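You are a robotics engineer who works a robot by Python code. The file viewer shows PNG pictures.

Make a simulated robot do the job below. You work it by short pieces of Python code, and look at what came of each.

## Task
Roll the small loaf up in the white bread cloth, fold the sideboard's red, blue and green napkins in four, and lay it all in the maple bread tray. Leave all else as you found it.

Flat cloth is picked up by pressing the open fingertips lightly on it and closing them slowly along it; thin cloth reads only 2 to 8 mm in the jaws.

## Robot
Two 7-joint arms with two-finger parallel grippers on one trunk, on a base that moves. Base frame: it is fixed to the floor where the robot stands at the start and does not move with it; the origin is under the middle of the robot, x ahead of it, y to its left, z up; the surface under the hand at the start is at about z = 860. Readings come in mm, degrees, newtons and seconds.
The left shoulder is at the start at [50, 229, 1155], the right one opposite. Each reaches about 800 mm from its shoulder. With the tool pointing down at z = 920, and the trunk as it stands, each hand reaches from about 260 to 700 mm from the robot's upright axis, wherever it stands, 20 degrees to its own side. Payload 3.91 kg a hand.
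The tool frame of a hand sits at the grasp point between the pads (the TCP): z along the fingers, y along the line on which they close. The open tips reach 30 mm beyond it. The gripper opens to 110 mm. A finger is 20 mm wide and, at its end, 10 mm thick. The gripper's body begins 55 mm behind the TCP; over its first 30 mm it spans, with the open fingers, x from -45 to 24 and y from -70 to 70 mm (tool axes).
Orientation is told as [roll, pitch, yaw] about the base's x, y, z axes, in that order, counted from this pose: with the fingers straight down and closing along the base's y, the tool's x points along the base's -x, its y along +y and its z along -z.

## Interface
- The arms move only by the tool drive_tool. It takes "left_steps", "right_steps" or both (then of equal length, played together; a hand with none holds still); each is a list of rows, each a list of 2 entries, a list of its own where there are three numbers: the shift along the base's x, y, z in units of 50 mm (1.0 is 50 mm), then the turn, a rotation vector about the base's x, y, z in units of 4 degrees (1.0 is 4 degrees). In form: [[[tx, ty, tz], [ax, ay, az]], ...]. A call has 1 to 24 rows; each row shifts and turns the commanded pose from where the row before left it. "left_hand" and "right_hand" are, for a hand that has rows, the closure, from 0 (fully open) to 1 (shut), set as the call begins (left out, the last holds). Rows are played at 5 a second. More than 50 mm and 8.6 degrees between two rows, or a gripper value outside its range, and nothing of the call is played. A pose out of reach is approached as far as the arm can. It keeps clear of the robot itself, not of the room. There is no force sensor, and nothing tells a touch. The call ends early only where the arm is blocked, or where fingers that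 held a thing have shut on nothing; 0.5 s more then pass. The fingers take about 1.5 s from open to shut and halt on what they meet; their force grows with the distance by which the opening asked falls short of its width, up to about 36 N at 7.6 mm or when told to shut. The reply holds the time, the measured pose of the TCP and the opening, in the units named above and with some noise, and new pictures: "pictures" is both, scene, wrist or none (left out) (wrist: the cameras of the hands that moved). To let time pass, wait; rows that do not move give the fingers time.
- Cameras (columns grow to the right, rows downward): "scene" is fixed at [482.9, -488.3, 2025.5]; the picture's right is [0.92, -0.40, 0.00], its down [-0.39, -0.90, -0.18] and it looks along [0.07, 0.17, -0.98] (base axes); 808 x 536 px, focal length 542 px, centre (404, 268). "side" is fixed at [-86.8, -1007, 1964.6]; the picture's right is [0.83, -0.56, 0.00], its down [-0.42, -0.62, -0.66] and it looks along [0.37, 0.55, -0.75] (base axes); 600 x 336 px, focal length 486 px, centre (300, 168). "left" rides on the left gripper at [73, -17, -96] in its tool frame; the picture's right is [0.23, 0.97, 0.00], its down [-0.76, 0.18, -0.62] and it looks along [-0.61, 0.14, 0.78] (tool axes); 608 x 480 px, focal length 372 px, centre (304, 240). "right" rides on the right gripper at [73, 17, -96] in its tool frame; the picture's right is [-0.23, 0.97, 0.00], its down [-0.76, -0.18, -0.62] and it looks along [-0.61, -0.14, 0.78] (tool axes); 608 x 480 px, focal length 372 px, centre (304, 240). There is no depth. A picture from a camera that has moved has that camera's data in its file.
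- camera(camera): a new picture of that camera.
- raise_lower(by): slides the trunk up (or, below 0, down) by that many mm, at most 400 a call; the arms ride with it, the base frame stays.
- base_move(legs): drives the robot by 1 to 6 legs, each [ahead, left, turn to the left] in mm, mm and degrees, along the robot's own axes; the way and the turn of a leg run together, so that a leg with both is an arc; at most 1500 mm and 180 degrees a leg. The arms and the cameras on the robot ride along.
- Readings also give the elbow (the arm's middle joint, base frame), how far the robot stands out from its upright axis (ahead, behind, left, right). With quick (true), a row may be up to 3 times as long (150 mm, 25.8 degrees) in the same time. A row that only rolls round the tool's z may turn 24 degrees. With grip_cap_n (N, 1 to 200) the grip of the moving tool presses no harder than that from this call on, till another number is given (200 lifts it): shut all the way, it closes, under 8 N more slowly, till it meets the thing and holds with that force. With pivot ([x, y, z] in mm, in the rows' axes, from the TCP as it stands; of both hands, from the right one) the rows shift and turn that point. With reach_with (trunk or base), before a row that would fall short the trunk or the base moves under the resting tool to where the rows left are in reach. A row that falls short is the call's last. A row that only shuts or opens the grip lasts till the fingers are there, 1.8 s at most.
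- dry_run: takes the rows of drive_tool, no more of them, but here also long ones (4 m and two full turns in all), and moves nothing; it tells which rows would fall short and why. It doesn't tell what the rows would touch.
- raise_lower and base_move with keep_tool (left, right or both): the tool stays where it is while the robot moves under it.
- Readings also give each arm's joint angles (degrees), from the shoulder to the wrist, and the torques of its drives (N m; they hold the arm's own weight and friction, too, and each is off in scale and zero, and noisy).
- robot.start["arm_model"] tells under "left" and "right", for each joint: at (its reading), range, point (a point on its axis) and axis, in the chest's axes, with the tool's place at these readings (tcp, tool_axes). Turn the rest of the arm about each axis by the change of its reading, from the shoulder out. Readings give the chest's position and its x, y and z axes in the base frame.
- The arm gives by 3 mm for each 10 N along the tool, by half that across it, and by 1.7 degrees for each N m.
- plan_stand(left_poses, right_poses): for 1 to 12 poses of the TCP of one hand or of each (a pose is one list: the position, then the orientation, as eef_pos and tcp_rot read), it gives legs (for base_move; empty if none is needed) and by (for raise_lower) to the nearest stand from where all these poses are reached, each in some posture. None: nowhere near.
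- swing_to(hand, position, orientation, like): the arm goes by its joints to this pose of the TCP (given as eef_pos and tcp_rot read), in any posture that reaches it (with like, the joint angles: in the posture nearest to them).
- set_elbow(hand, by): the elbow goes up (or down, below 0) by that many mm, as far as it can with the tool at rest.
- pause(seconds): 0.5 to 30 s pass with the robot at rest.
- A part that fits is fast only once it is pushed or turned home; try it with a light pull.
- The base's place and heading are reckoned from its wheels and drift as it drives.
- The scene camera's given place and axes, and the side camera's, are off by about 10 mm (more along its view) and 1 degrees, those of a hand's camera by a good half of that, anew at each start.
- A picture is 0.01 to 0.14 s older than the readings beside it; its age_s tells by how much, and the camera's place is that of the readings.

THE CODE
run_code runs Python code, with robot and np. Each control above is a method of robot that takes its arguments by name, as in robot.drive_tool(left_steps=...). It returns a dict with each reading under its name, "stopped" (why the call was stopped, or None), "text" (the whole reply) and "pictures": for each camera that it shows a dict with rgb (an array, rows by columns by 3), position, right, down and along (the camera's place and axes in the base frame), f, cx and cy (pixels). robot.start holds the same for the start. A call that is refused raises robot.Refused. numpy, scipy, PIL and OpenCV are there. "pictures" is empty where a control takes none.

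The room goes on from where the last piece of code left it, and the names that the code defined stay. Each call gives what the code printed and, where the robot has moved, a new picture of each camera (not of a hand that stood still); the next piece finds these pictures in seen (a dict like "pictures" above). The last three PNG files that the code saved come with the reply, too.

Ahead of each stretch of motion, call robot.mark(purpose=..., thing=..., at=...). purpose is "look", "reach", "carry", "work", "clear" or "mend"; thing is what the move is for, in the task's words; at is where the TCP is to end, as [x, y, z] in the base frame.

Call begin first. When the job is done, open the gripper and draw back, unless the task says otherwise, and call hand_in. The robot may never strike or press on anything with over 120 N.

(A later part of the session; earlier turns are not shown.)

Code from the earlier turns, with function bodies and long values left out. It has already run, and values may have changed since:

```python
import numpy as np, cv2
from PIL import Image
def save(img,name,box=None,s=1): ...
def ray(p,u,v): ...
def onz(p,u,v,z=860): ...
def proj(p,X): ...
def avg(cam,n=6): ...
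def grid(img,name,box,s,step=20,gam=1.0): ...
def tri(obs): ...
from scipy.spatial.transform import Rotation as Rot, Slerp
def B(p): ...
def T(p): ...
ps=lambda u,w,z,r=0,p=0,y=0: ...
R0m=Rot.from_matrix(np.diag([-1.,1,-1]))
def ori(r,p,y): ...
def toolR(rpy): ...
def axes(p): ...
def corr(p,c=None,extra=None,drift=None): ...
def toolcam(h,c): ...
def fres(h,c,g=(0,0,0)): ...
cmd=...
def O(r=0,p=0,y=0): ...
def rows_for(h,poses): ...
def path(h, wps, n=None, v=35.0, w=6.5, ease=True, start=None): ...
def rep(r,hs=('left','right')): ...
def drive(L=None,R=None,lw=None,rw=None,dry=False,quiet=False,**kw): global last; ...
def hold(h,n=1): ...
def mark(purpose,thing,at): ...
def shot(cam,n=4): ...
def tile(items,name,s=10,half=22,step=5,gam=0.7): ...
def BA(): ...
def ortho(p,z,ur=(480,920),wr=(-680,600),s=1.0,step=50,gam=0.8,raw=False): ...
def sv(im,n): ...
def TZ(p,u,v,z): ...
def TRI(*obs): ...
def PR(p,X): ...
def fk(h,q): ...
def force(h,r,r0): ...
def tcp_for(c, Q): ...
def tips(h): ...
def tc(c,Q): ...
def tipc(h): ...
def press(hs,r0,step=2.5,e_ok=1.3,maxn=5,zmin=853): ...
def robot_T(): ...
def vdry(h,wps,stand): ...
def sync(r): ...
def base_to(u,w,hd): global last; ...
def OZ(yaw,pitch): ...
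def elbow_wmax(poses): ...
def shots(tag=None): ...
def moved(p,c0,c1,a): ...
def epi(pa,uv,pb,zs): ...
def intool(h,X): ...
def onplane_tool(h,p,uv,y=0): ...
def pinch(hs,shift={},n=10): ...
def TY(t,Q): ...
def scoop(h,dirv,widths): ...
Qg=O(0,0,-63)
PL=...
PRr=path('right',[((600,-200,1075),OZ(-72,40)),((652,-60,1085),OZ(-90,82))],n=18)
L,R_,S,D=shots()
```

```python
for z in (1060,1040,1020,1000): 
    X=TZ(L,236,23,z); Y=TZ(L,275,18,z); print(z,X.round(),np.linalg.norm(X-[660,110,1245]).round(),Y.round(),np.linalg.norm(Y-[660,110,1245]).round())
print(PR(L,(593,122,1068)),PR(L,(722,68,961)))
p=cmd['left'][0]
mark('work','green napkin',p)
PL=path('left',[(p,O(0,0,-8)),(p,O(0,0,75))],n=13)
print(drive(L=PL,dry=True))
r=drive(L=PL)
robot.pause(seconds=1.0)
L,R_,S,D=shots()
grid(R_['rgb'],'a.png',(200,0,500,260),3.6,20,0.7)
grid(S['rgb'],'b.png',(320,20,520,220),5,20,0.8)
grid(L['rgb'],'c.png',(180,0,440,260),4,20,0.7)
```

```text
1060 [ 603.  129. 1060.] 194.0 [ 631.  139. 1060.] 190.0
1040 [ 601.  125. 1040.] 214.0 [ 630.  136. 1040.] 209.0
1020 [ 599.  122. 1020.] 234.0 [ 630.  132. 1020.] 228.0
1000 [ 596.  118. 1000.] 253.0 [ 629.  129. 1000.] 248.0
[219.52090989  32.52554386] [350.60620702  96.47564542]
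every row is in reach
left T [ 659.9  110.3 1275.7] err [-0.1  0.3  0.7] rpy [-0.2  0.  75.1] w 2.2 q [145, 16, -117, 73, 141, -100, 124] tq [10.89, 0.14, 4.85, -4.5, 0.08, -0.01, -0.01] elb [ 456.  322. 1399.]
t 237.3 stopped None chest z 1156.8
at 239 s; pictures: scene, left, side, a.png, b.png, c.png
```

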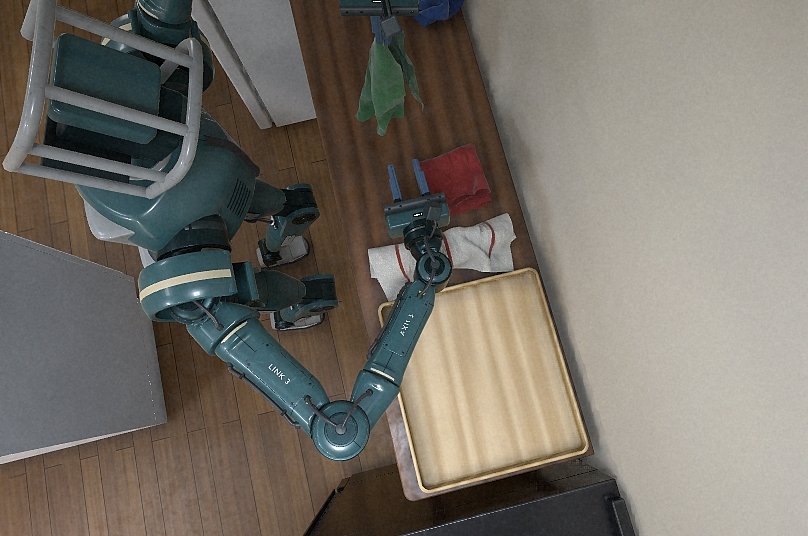

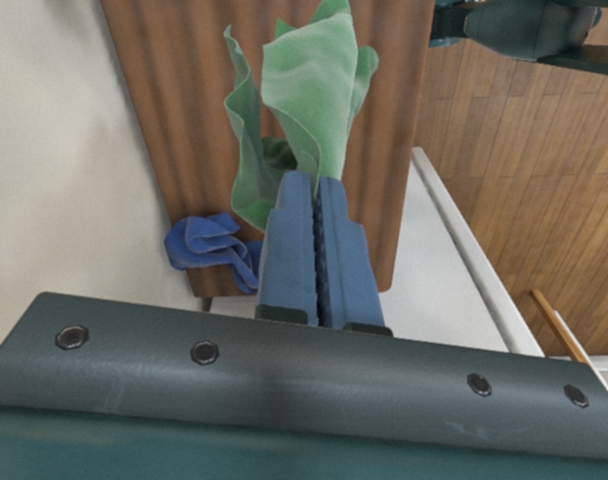

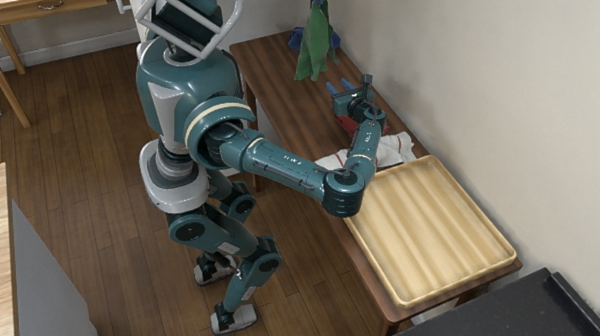

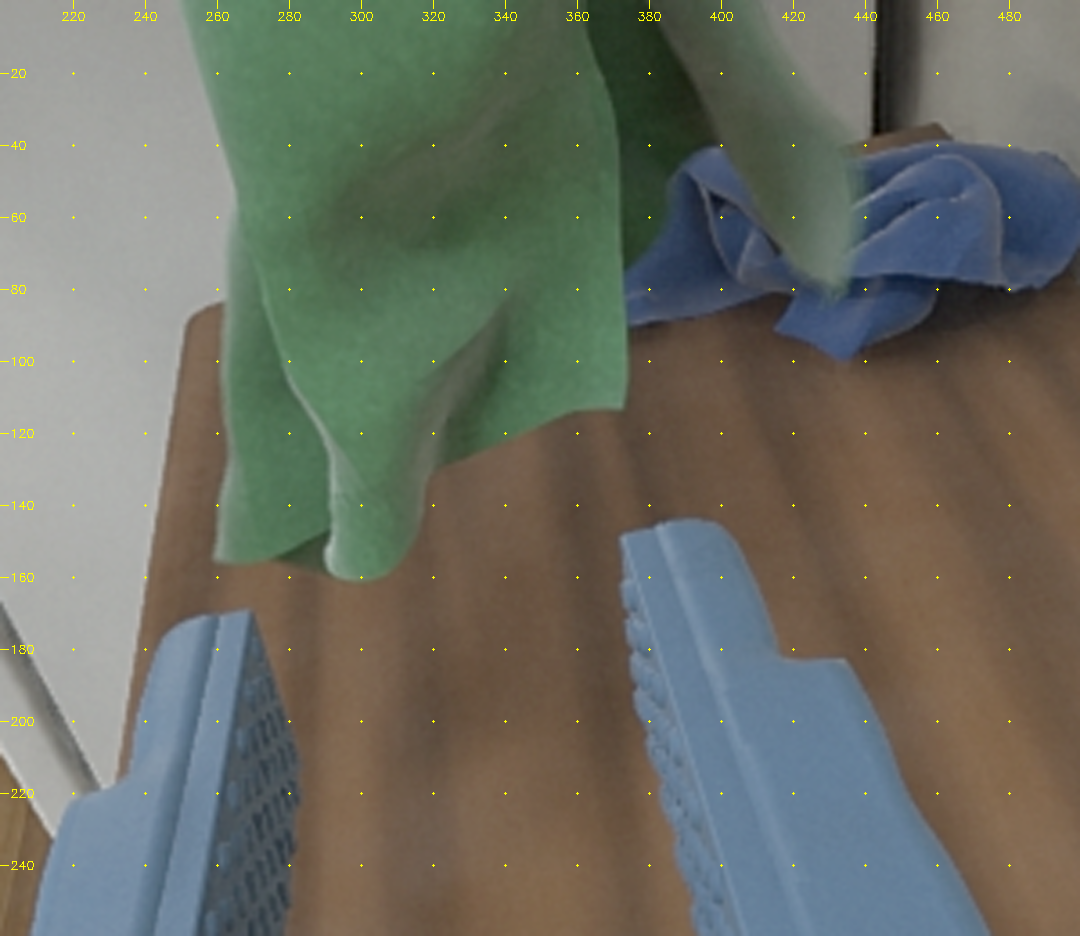

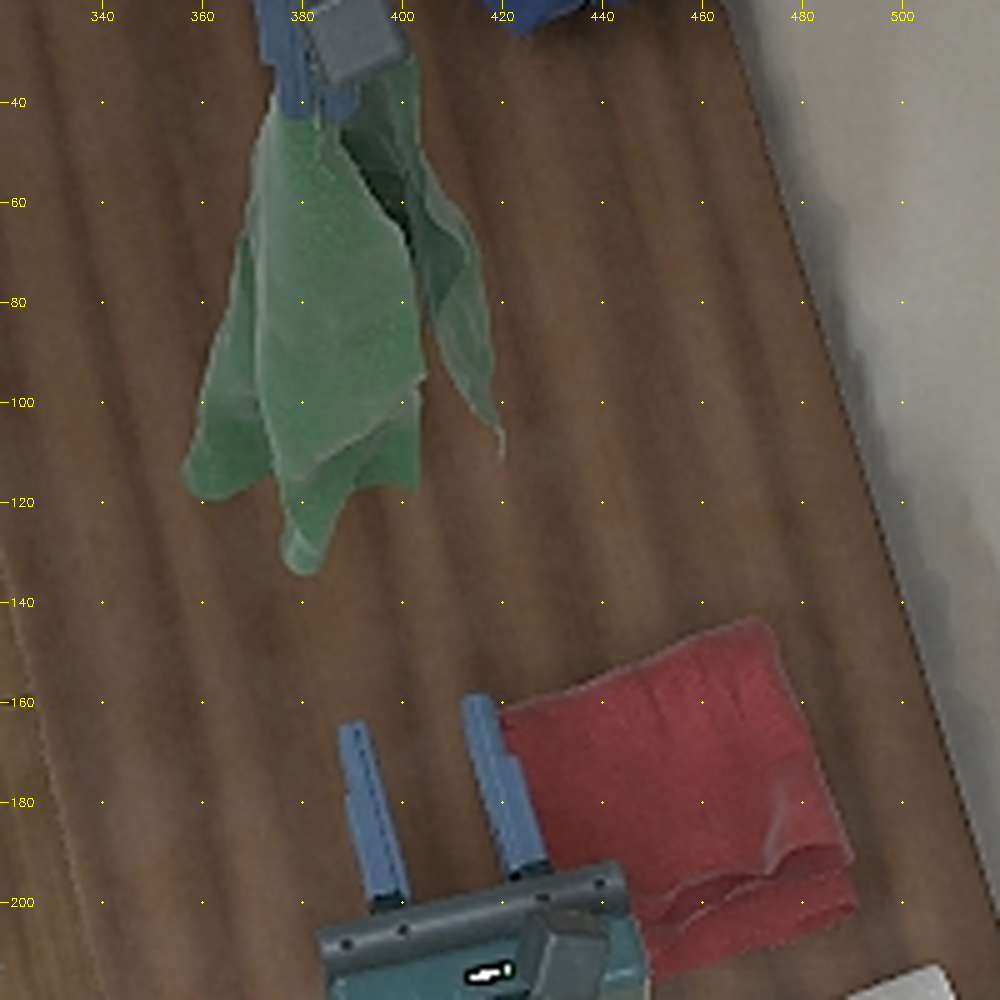

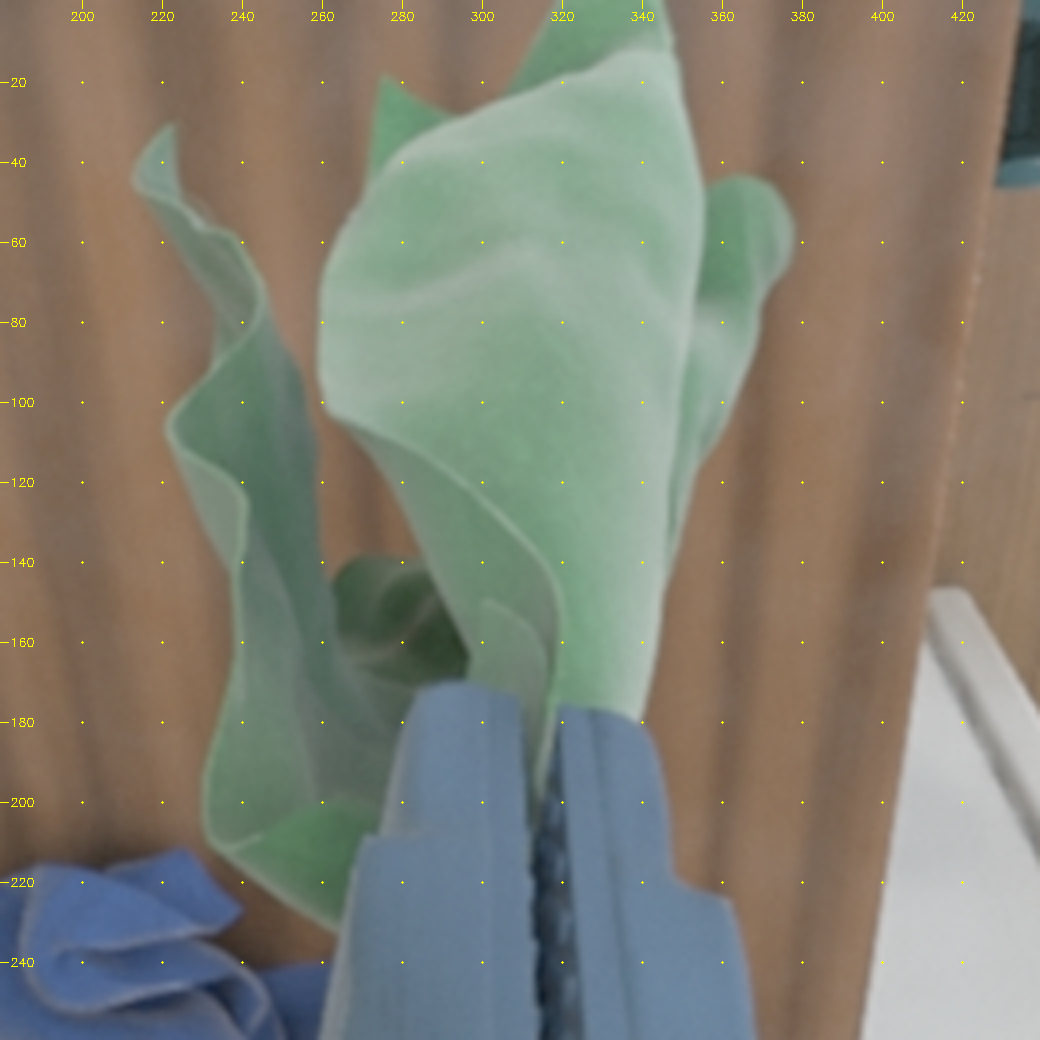

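```python
robot.pause(seconds=1.5)
ims=[shot('right',1) for i in range(4)]
Image.fromarray(np.hstack([cv2.resize(p['rgb'][0:130,350:470],None,fx=2.6,fy=2.6,interpolation=cv2.INTER_CUBIC) for p in ims])).save('a.png')
L,R_,S,D=shots()
grid(R_['rgb'],'b.png',(330,0,480,130),7,10,0.7)
a=cv2.resize(S['rgb'][40:140,380:440],None,fx=9,fy=9,interpolation=cv2.INTER_CUBIC)
grid(S['rgb'],'s1.png',(380,40,440,140),9,10,0.7); grid(L['rgb'],'s2.png',(200,10,270,110),9,10,0.7)
Image.fromarray(np.hstack([np.array(Image.open('s1.png')),np.array(Image.open('s2.png'))])).save('c.png')
Image.open('a.png').save('a.png');Image.open('b.png').save('b.png')
```

```text
at 241 s; pictures: scene, side, c.png, a.png, b.png
```

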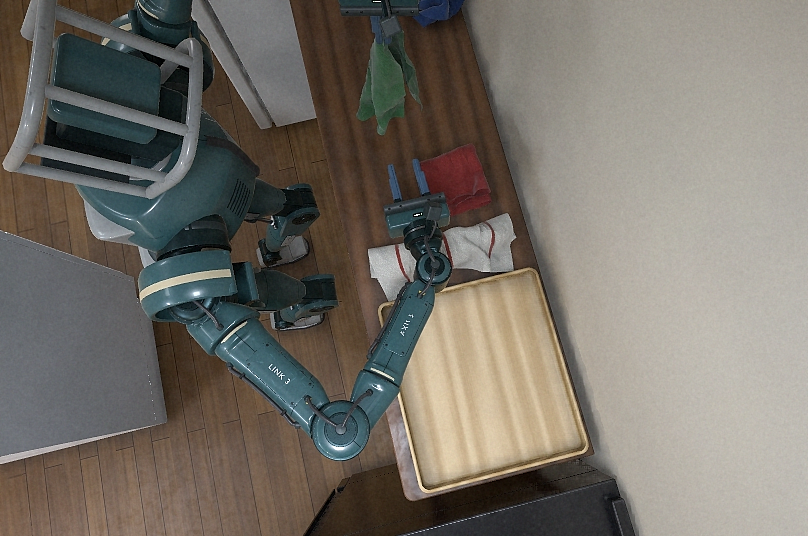

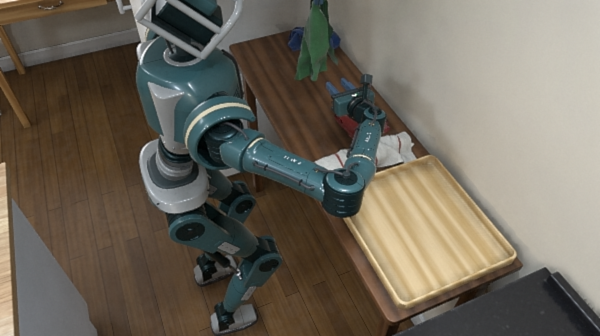

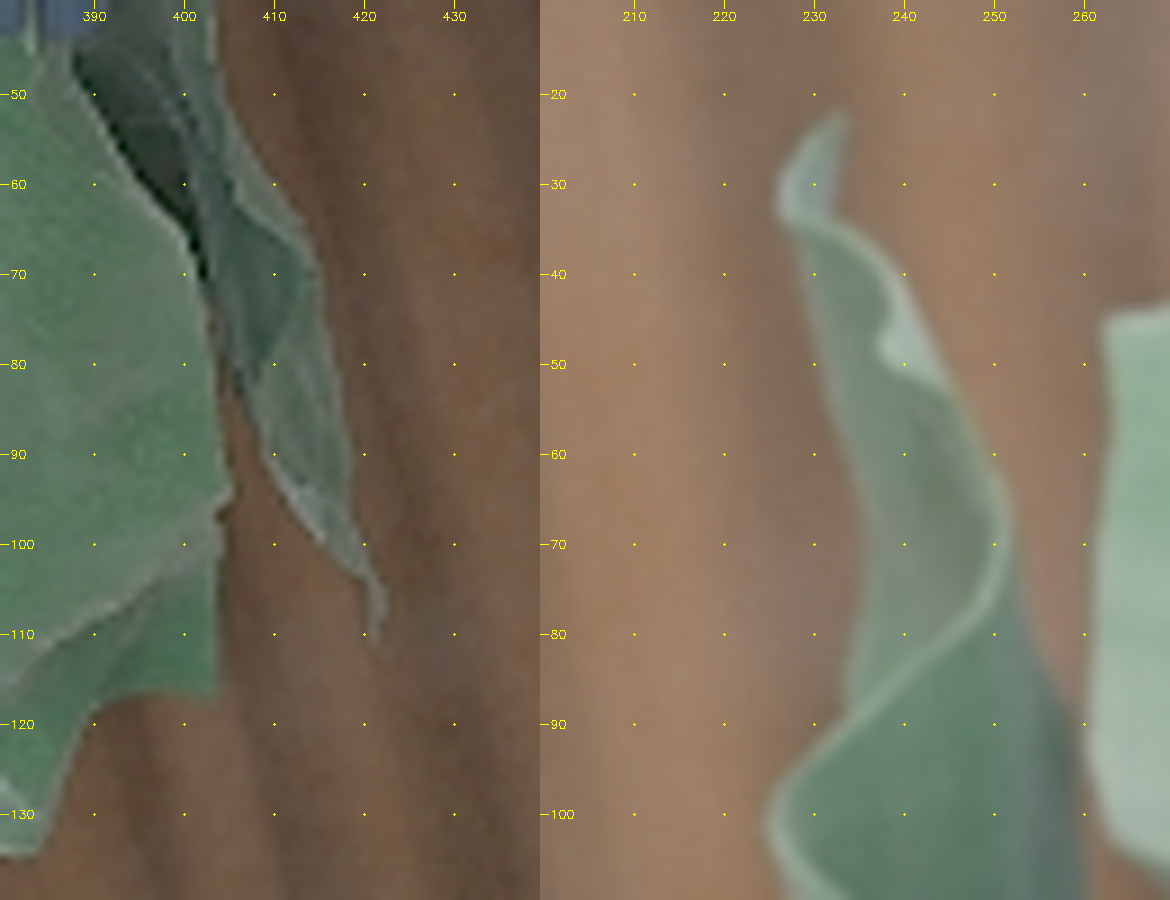

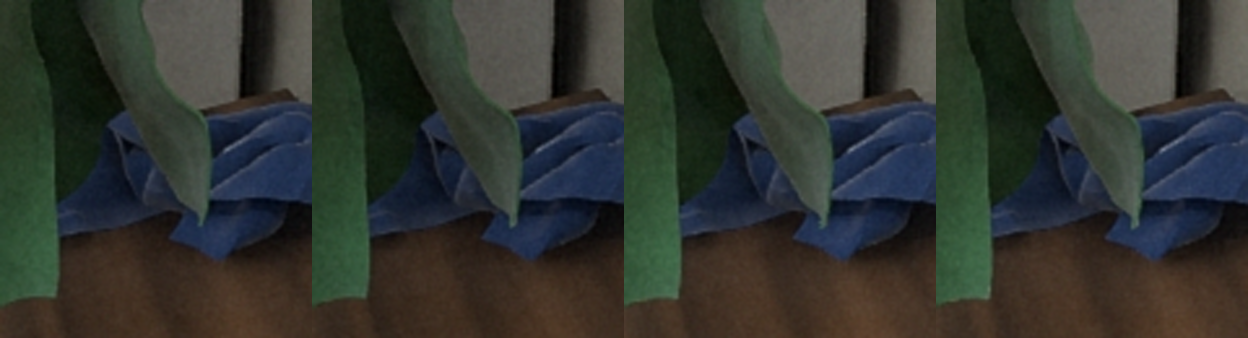

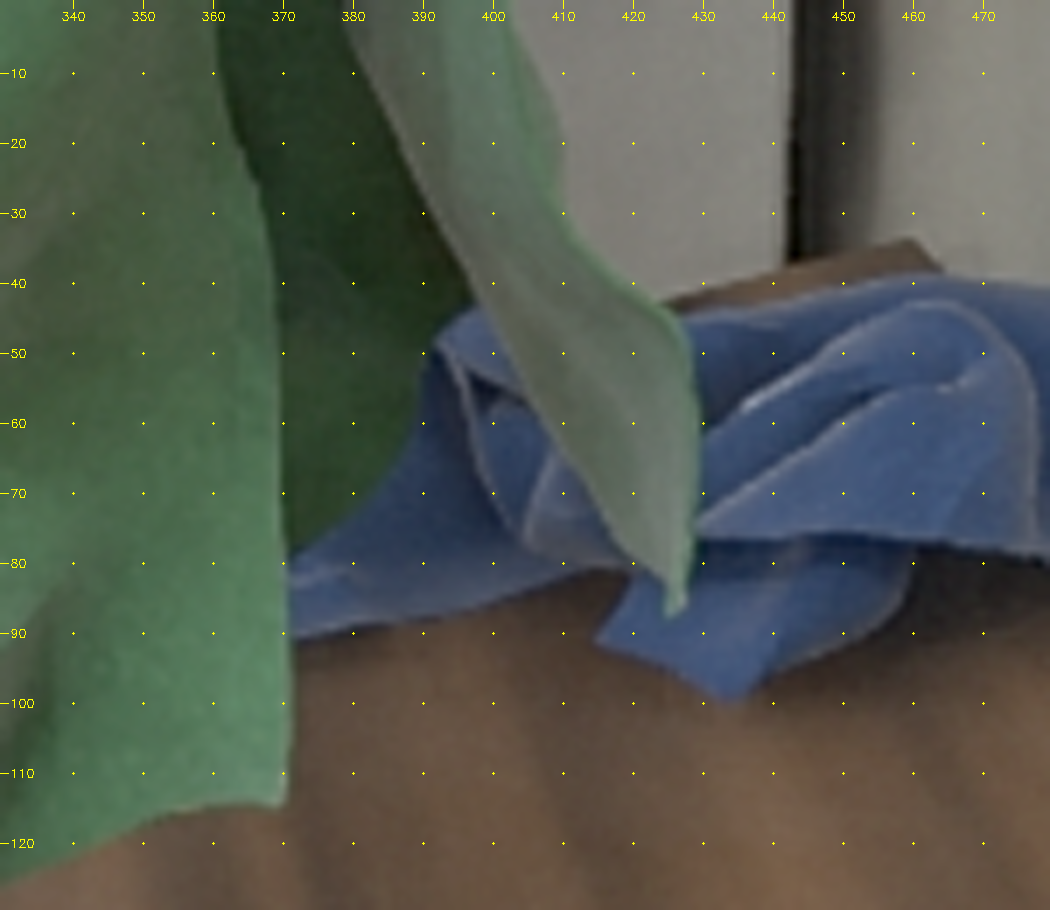

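```python
Bc=TRI((R_,(425,87.5)),(S,(421,111)),(L,(233,22))); print('B',Bc)
print('B r+s',TRI((R_,(425,87.5)),(S,(421,111))))
print('B r+l',TRI((R_,(425,87.5)),(L,(233,22))))
print('e1',TRI((R_,(427,46)),(S,(421.5,104)),(L,(227,33))))
print('e2',TRI((R_,(410,33)),(S,(412,95)),(L,(240,41))))
print('D',TRI((R_,(370,114.5)),(S,(403.5,117.5)),(L,(275.5,18))))
print('C?',TRI((R_,(259,155)),(S,(357,114)),(L,(375,55))))
```

```text
B (array([ 714.6,   78.4, 1049.3]), [array([-0.1,  1.1]), array([-0.8, -0.7]), array([-2. , -1.7])])
B r+s (array([ 714.7,   75.9, 1051.2]), [array([ 1.2, -0.2]), array([-0.4,  0. ])])
B r+l (array([ 714. ,   79.4, 1049.4]), [array([-1.4,  0.4]), array([-1.1, -0.1])])
e1 (array([ 716. ,   81.4, 1071.9]), [array([-0.3,  1.4]), array([-0.6, -0.8]), array([-1.8, -2.1])])
e2 (array([ 705.3,   91.1, 1080. ]), [array([-6.4, -2.1]), array([2.3, 2.8]), array([0.4, 6.6])])
D (array([ 680.9,   78.4, 1039.4]), [array([0.4, 1. ]), array([-0.1, -0.9]), array([ 0.3, -1.9])])
C? (array([ 594.1,  120.3, 1003. ]), [array([ 1.3, -1.9]), array([0. , 1.7]), array([0.6, 2.5])])
at 241 s; pictures: none, as the robot has not moved
```

```python
Qr=OZ(-84,86)
mark('reach','green napkin',tc((711,101,1062),Qr)[0])
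P=path('right',[tc((708,25,1068),OZ(-86,85)),tc((715,62,1063),Qr)],v=30)
print(drive(R=P,dry=True))
r=drive(R=P,rw=28,grip_cap_n=200)
R_=shot('right',2); L=shot('left',2)
grid(R_['rgb'],'a.png',(180,0,480,330),3.2,20,0.7)
grid(L['rgb'],'b.png',(160,0,340,140),6,20,0.7)
print(intool('right',Bc[0]))
```

```text
every row is in reach
right T [ 718.6   32.2 1065.3] err [ 0.5 -0.1  0.2] rpy [  0.6  86.1 -83.5] w 27.8 q [86, 36, -99, 86, 3, 46, -102] tq [12.81, 0.75, 6.31, 1.13, 0.72, 0.14, 0.15] elb [ 535. -371. 1137.]
t 242.7 stopped None chest z 1157.4
[-12.5   1.3  47.3]
at 243 s; pictures: scene, right, side, a.png, b.png
```

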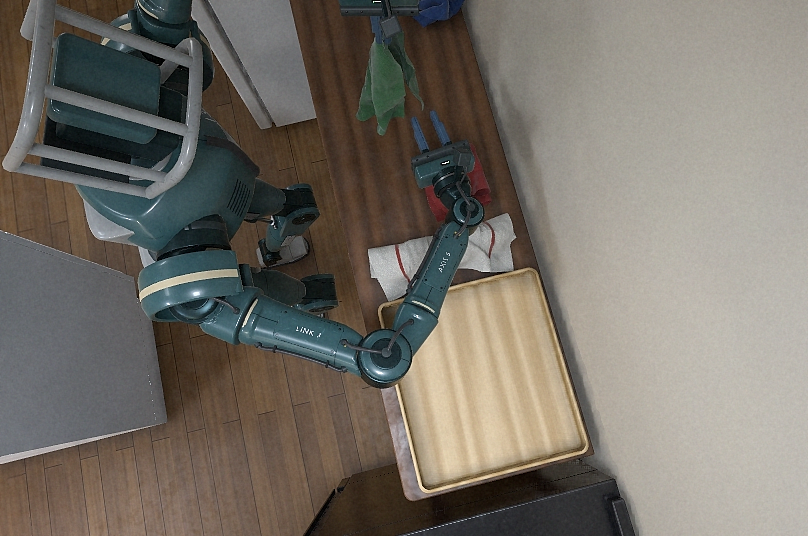

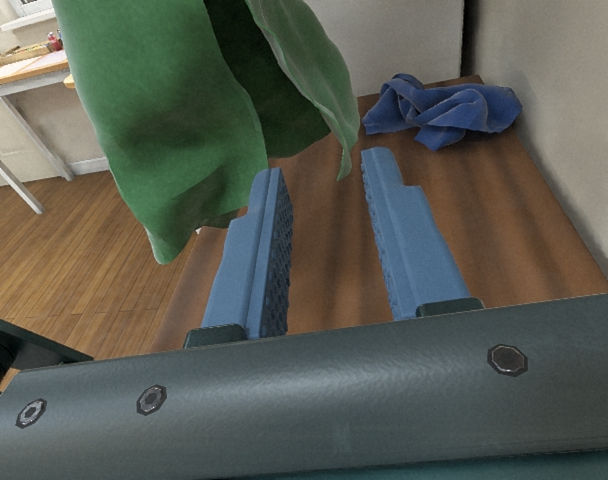

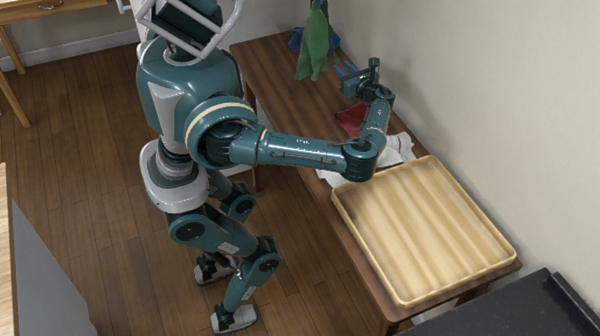

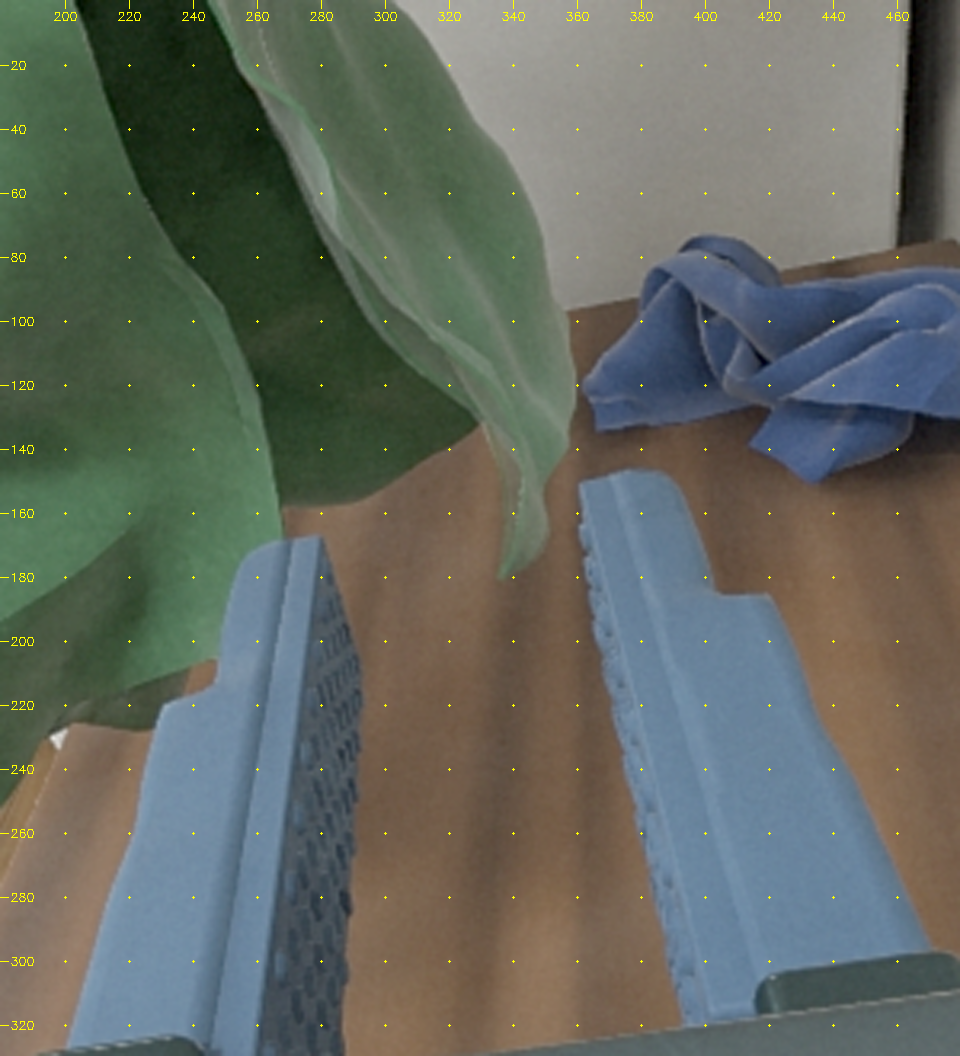

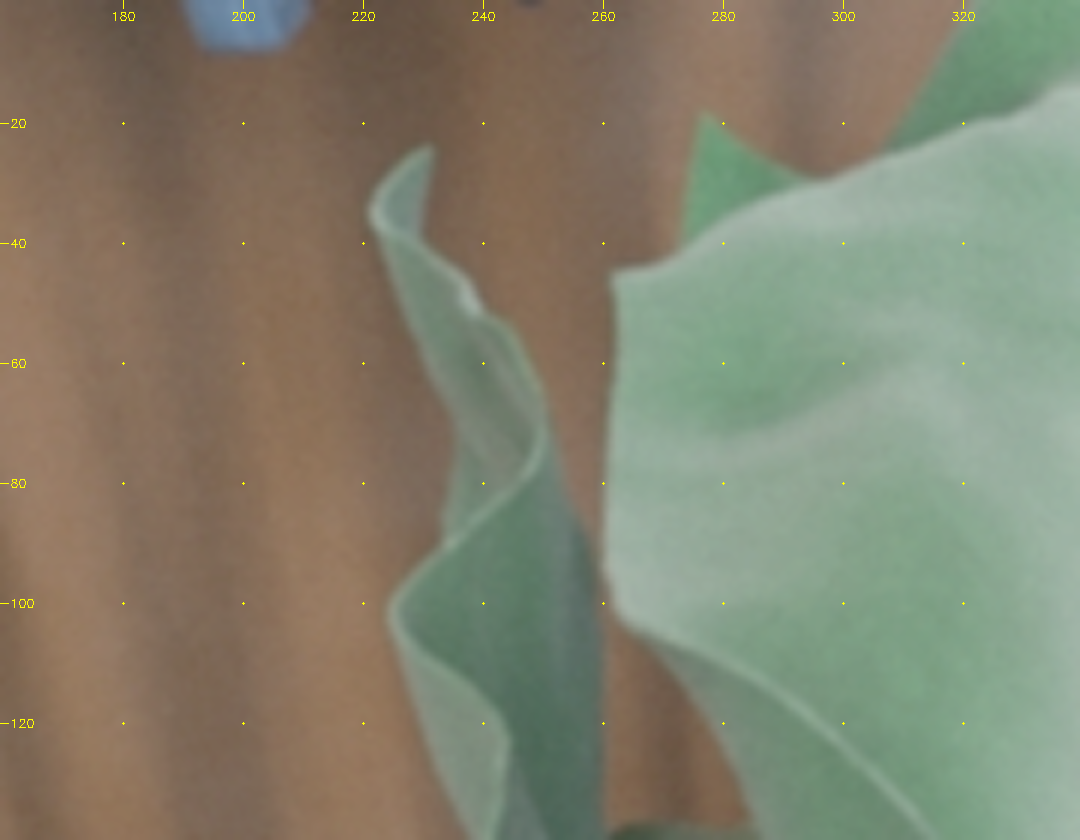

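```python
P=path('right',[tc((709.5,104,1062),Qr)],n=3)
r=drive(R=P,quiet=True)
R1=shot('right',1)
r=drive(R=hold('right',1),rw=0,grip_cap_n=20,quiet=True)
if r['right_gripper_width']>3.5: r=drive(R=hold('right',2),rw=0,grip_cap_n=20,quiet=True)
rep(r)
R_=shot('right',2); L=shot('left',2)
Image.fromarray(np.hstack([R1['rgb'][:330,180:480],R_['rgb'][:330,180:480]])).resize((1200,660),Image.BICUBIC).save('a.png')
grid(L['rgb'],'b.png',(160,0,340,140),6,20,0.7)
```

```text
left T [ 660.   110.3 1275.7] err [-0.   0.3  0.7] rpy [-0.2  0.  74.9] w 2.2 q [145, 16, -117, 73, 141, -100, 123] tq [10.59, -0.19, 5.05, -4.79, 0.1, -0.06, 0.03] elb [ 456.  322. 1400.]
right T [ 713.3   74.3 1064.2] err [0.7 0.1 0.1] rpy [  0.2  86.1 -83.9] w 1.9 q [87, 31, -100, 86, 5, 41, -103] tq [13.28, 0.23, 6.4, 0.95, 0.65, 0.24, 0.18] elb [ 550. -346. 1137.]
t 245.8 stopped None chest z 1156.9
at 246 s; pictures: scene, right, side, a.png, b.png
```

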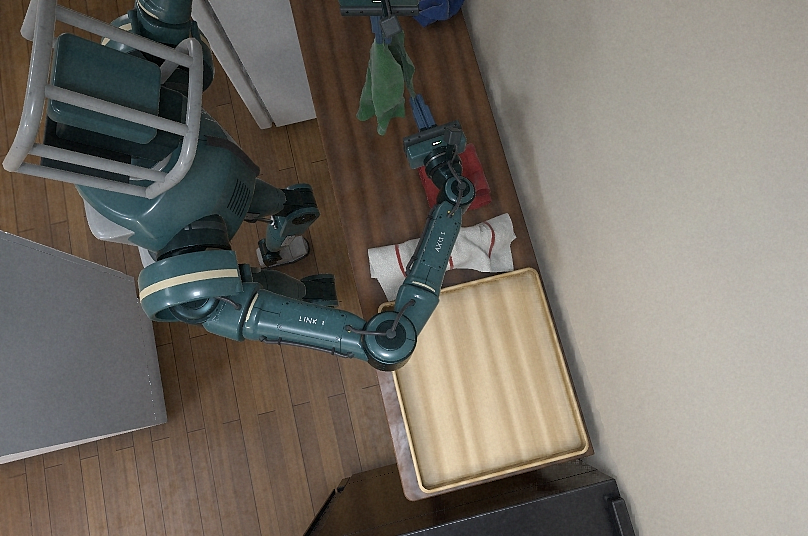

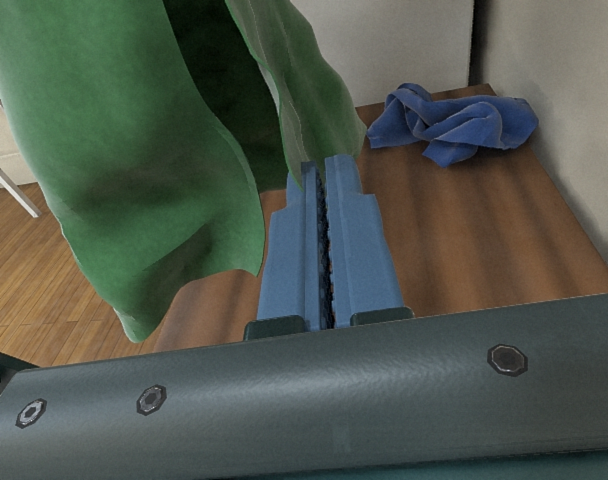

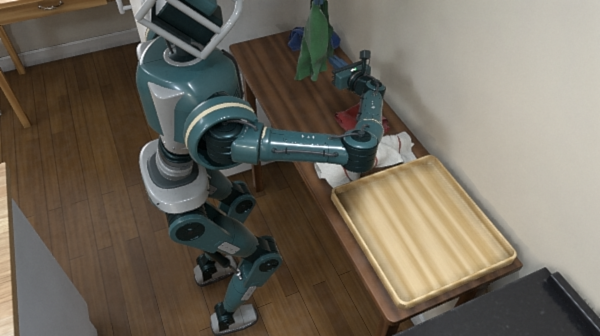

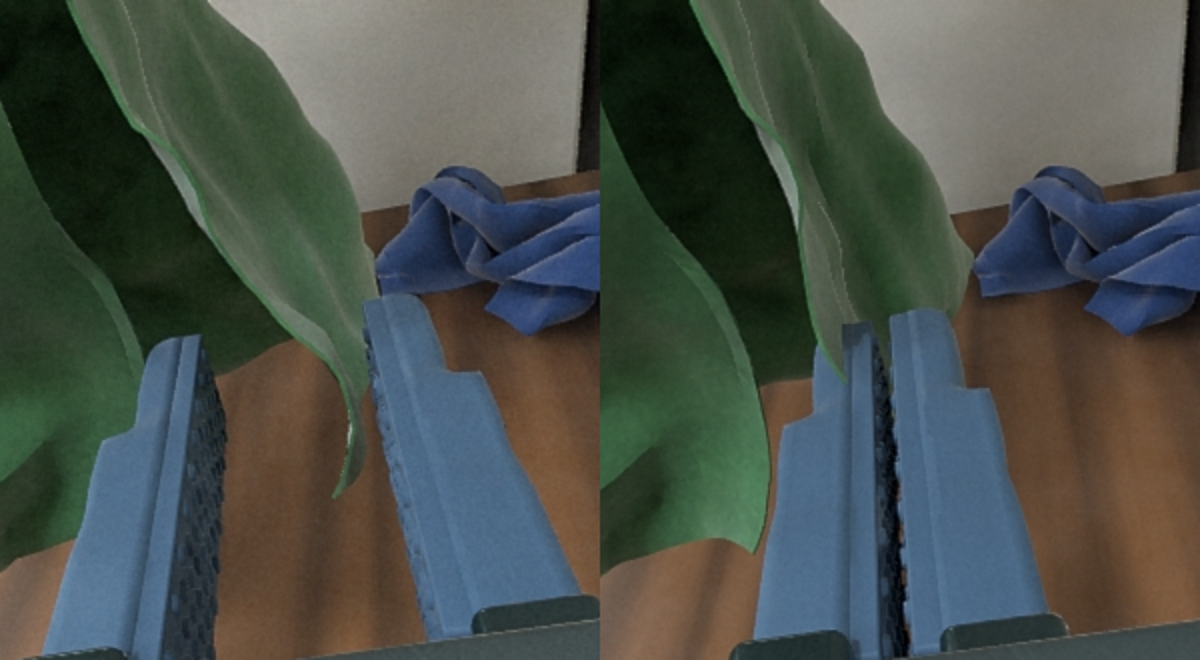

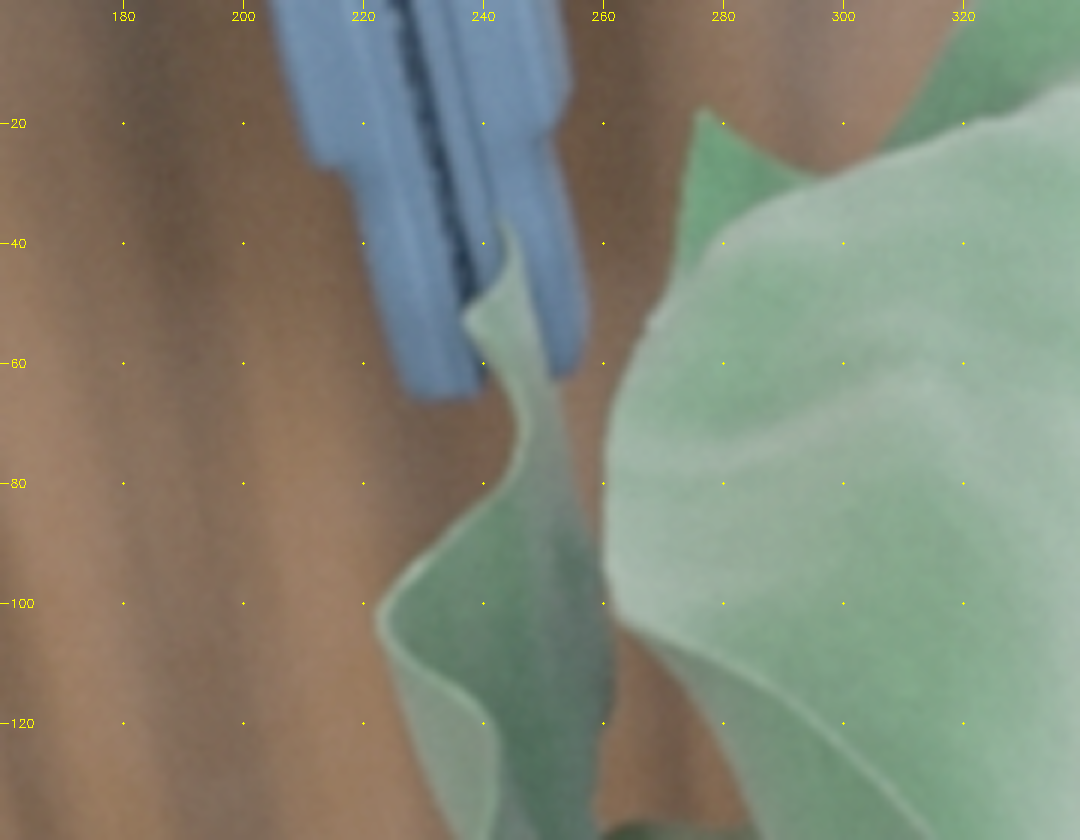

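```python
def spread(cl1,cr1,Ql1,Qr1,n=22,fl=0.9,dmid=None):
    cl0,cr0=tipc('left'),tipc('right'); Ql0,Qr0=cmd['left'][1],cmd['right'][1]
    d0=cr0-cl0; d1=np.array(cr1,float)-cl1; l0,l1=np.linalg.norm(d0),np.linalg.norm(d1)
    ax=np.cross(d0,d1); ang=np.arctan2(np.linalg.norm(ax),d0@d1); ax/=np.linalg.norm(ax)
    y0=Ql0.as_euler('xyz',degrees=True)[2]; y1=Ql1.as_euler('xyz',degrees=True)[2]
    PL=[];PRr=[]; sr=Slerp([0,1],Rot.concatenate([Qr0,Qr1]))
    for i in range(1,n+1):
        s=i/n; e=0.35*s+0.65*(0.5-0.5*np.cos(np.pi*s)); sl=min(1,s/fl)
        d=Rot.from_rotvec(ax*ang*e).apply(d0/l0)*(l0+(l1-l0)*e-10*np.sin(np.pi*e))
        cl=cl0+(np.array(cl1,float)-cl0)*e
        PL.append(tc(cl,O(0,0,y0+(y1-y0)*sl))); PRr.append(tc(cl+d,sr(e)))
    return PL,PRr
Qv=O(0,0,-90)
PL,PRr=spread((560,120,1128),(560,-80,1145),Qv,Qv,n=22)
def toolpts(pose,h):
    p,Q=pose; M=Q*R0m; s=-1 if h=='left' else 1
    pts=[[x,y,z] for x in(-45,24) for y in(-70,0,70) for z in(-55,-85)]+[[73+a,17*s+b,-96+c] for a in(-20,20) for b in(-20,20) for c in(-20,20)]+[[x,y,z] for x,y in((-60,0),(45,0),(0,45),(0,-45)) for z in(-120,-160,-200)]+[[0,0,30],[0,0,-20]]
    return p+M.apply(np.array(pts,float))
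def gap(PL,PRr):
    return [int(np.linalg.norm(toolpts(a,'left')[:,None]-toolpts(b,'right')[None],axis=2).min()) for a,b in zip(PL,PRr)]
print(gap(PL,PRr),elbow_wmax(PL))
print(drive(L=PL,R=PRr,dry=True))
```

```text
[145, 145, 145, 145, 145, 145, 139, 127, 113, 100, 89, 79, 72, 69, 70, 74, 80, 71, 62, 56, 51, 48] 411
every row is in reach
at 246 s; pictures: scene, side
```

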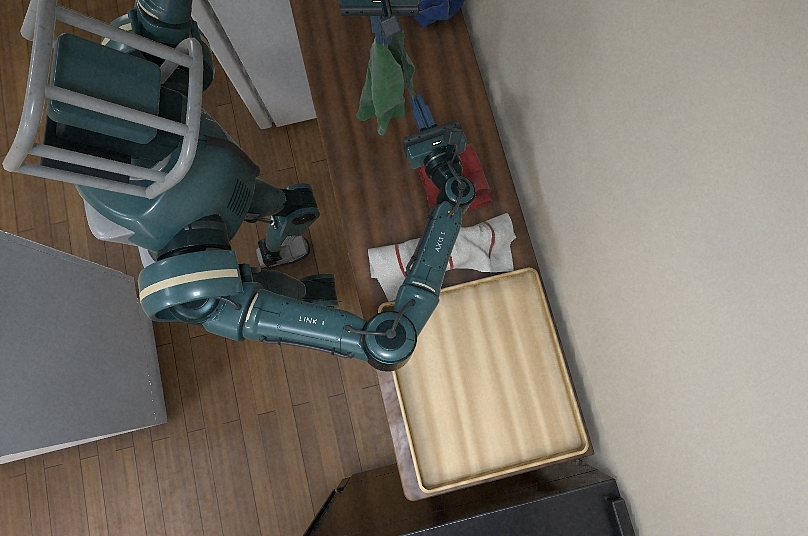

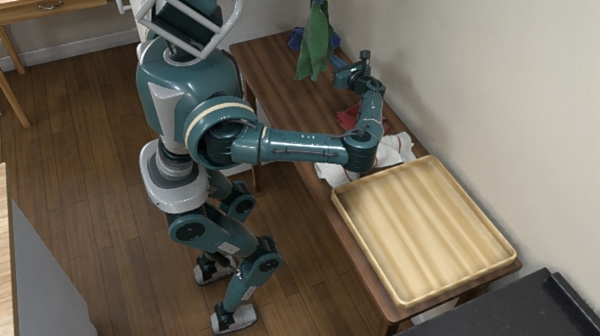

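```python
mark('work','green napkin',PRr[-1][0])
r=drive(L=PL,R=PRr)
robot.pause(seconds=0.8)
L,R_,S,D=shots()
Image.fromarray(np.hstack([L['rgb'],R_['rgb']])).save('a.png')
grid(S['rgb'],'b.png',(280,40,460,240),5,20,0.8)
grid(D['rgb'],'c.png',(230,20,390,160),6,20,0.8)
```

```text
left T [ 559.9  120.6 1159.3] err [-0.1  0.6  1.3] rpy [ -0.2   0.  -89.9] w 2.2 q [121, 34, -87, 113, 122, -98, -8] tq [9.6, -1.36, 6.56, -3.92, 0.14, -0.09, 0.0] elb [ 503.  411. 1297.]
right T [ 561.   -80.  1175.4] err [1.  0.  0.4] rpy [  0.1   0.  -90. ] w 1.9 q [150, 30, -118, 112, -41, 82, -25] tq [7.65, -0.85, 3.61, -3.37, 0.03, 0.0, 0.22] elb [ 421. -345. 1391.]
t 250.5 stopped None chest z 1156.4
at 252 s; pictures: scene, right, left, side, a.png, b.png, c.png
```

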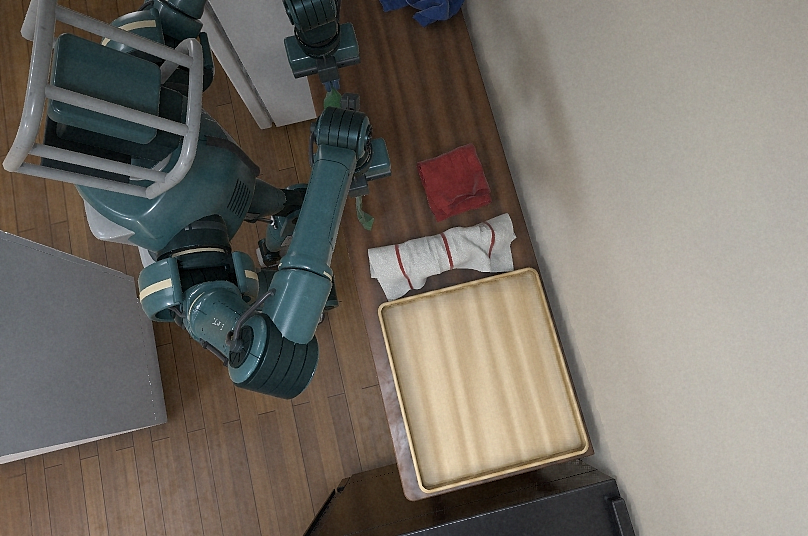

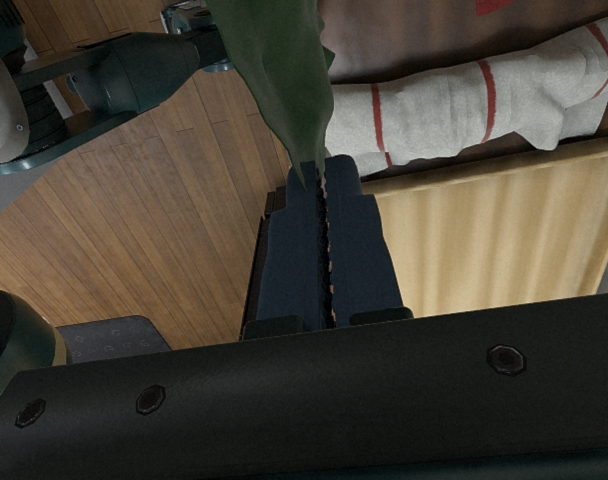

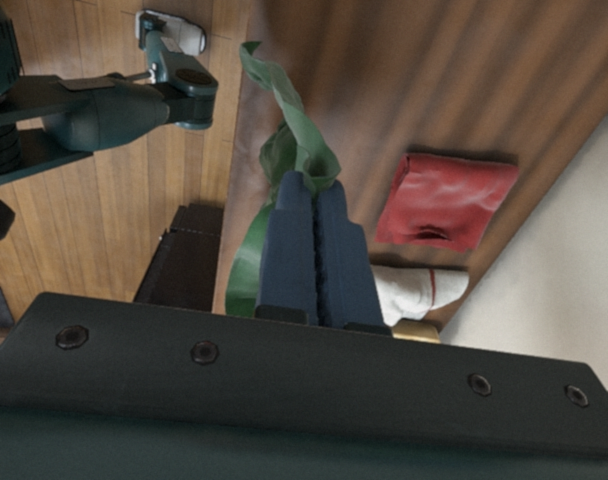

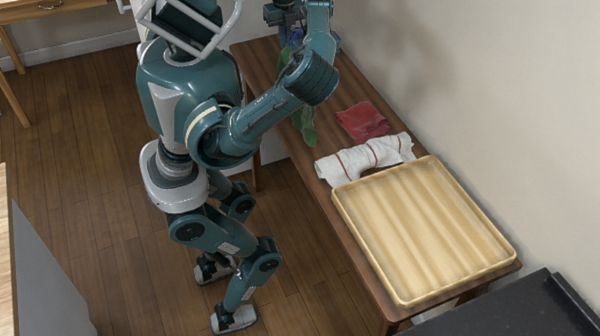

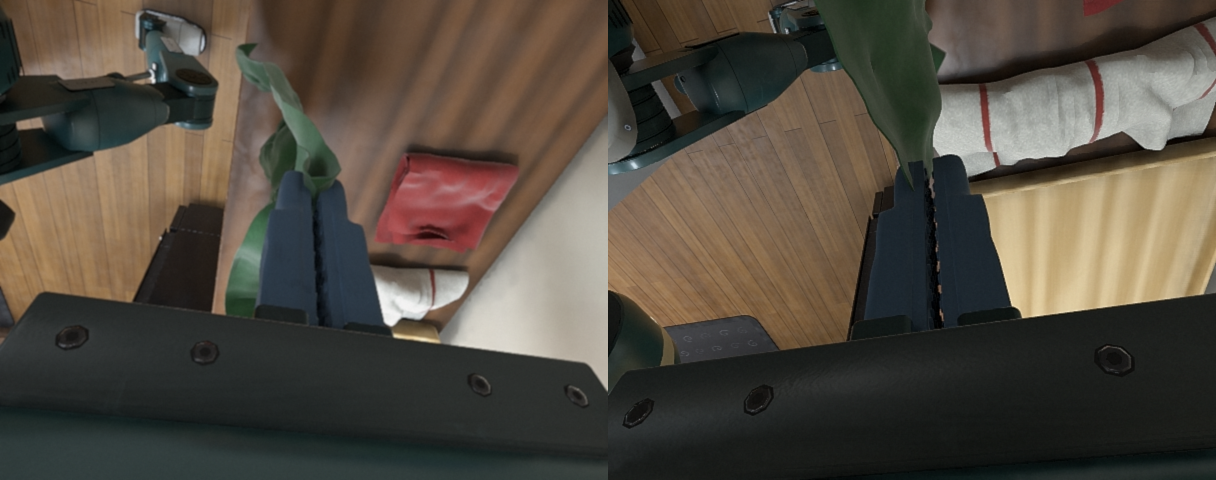

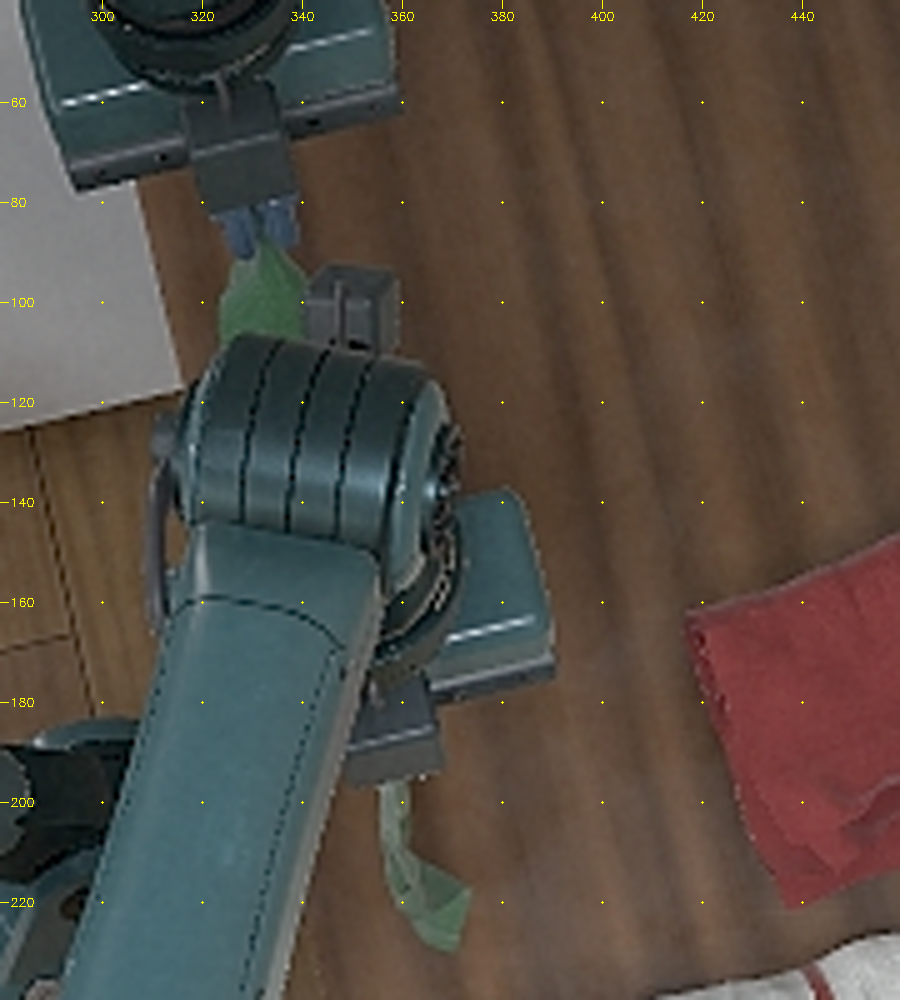

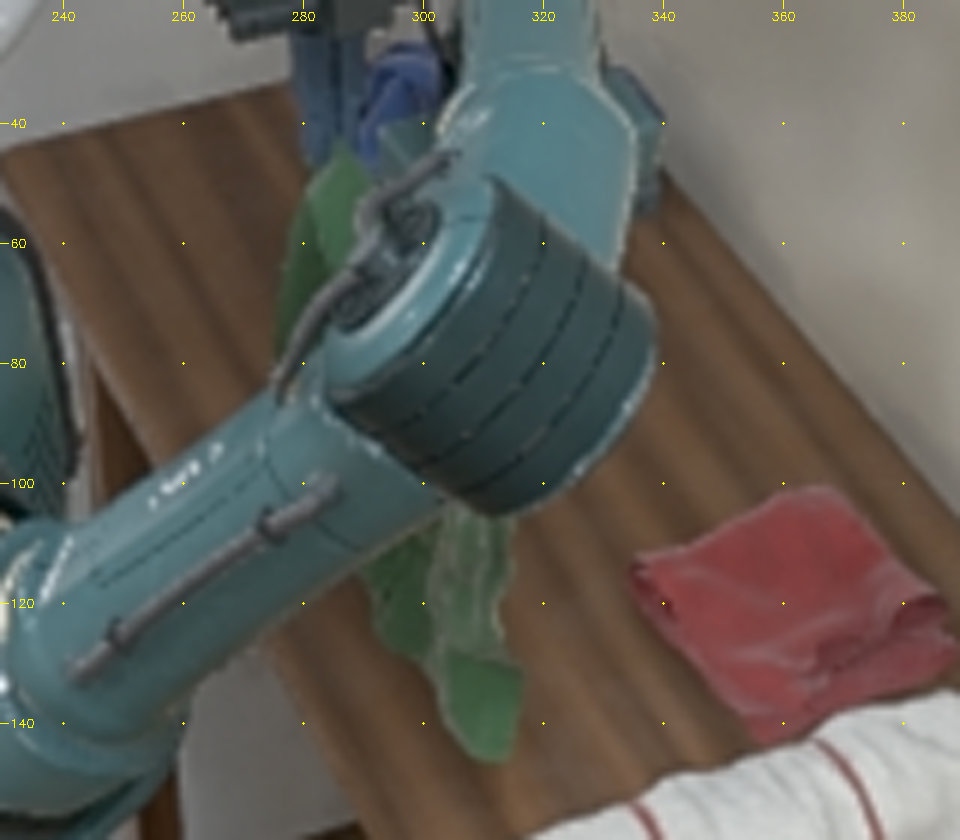

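```python
grid(L['rgb'],'a.png',(200,20,400,330),3.3,20,0.7)
grid(R_['rgb'],'b.png',(190,0,400,220),4.5,20,0.6)
print(TRI((S,(374,217)),(D,(317,131)),(R_,(335,55))))
print(TRI((S,(370,229)),(D,(311,146))))
for z in (940,920,900): print(TZ(L,261,42,z).round(),TZ(L,241,46,z).round())
```

```text
(array([577.6, -81.7, 954.5]), [array([-0.7,  0.4]), array([-0. , -0.1]), array([ 1.9, -0.9])])
(array([562. , -86.5, 899.4]), [array([-1.7, -0.8]), array([1.3, 0.4])])
[523. 129. 940.] [509. 123. 940.]
[522. 125. 920.] [507. 118. 920.]
[521. 120. 900.] [505. 113. 900.]
at 252 s; pictures: a.png, b.png
```

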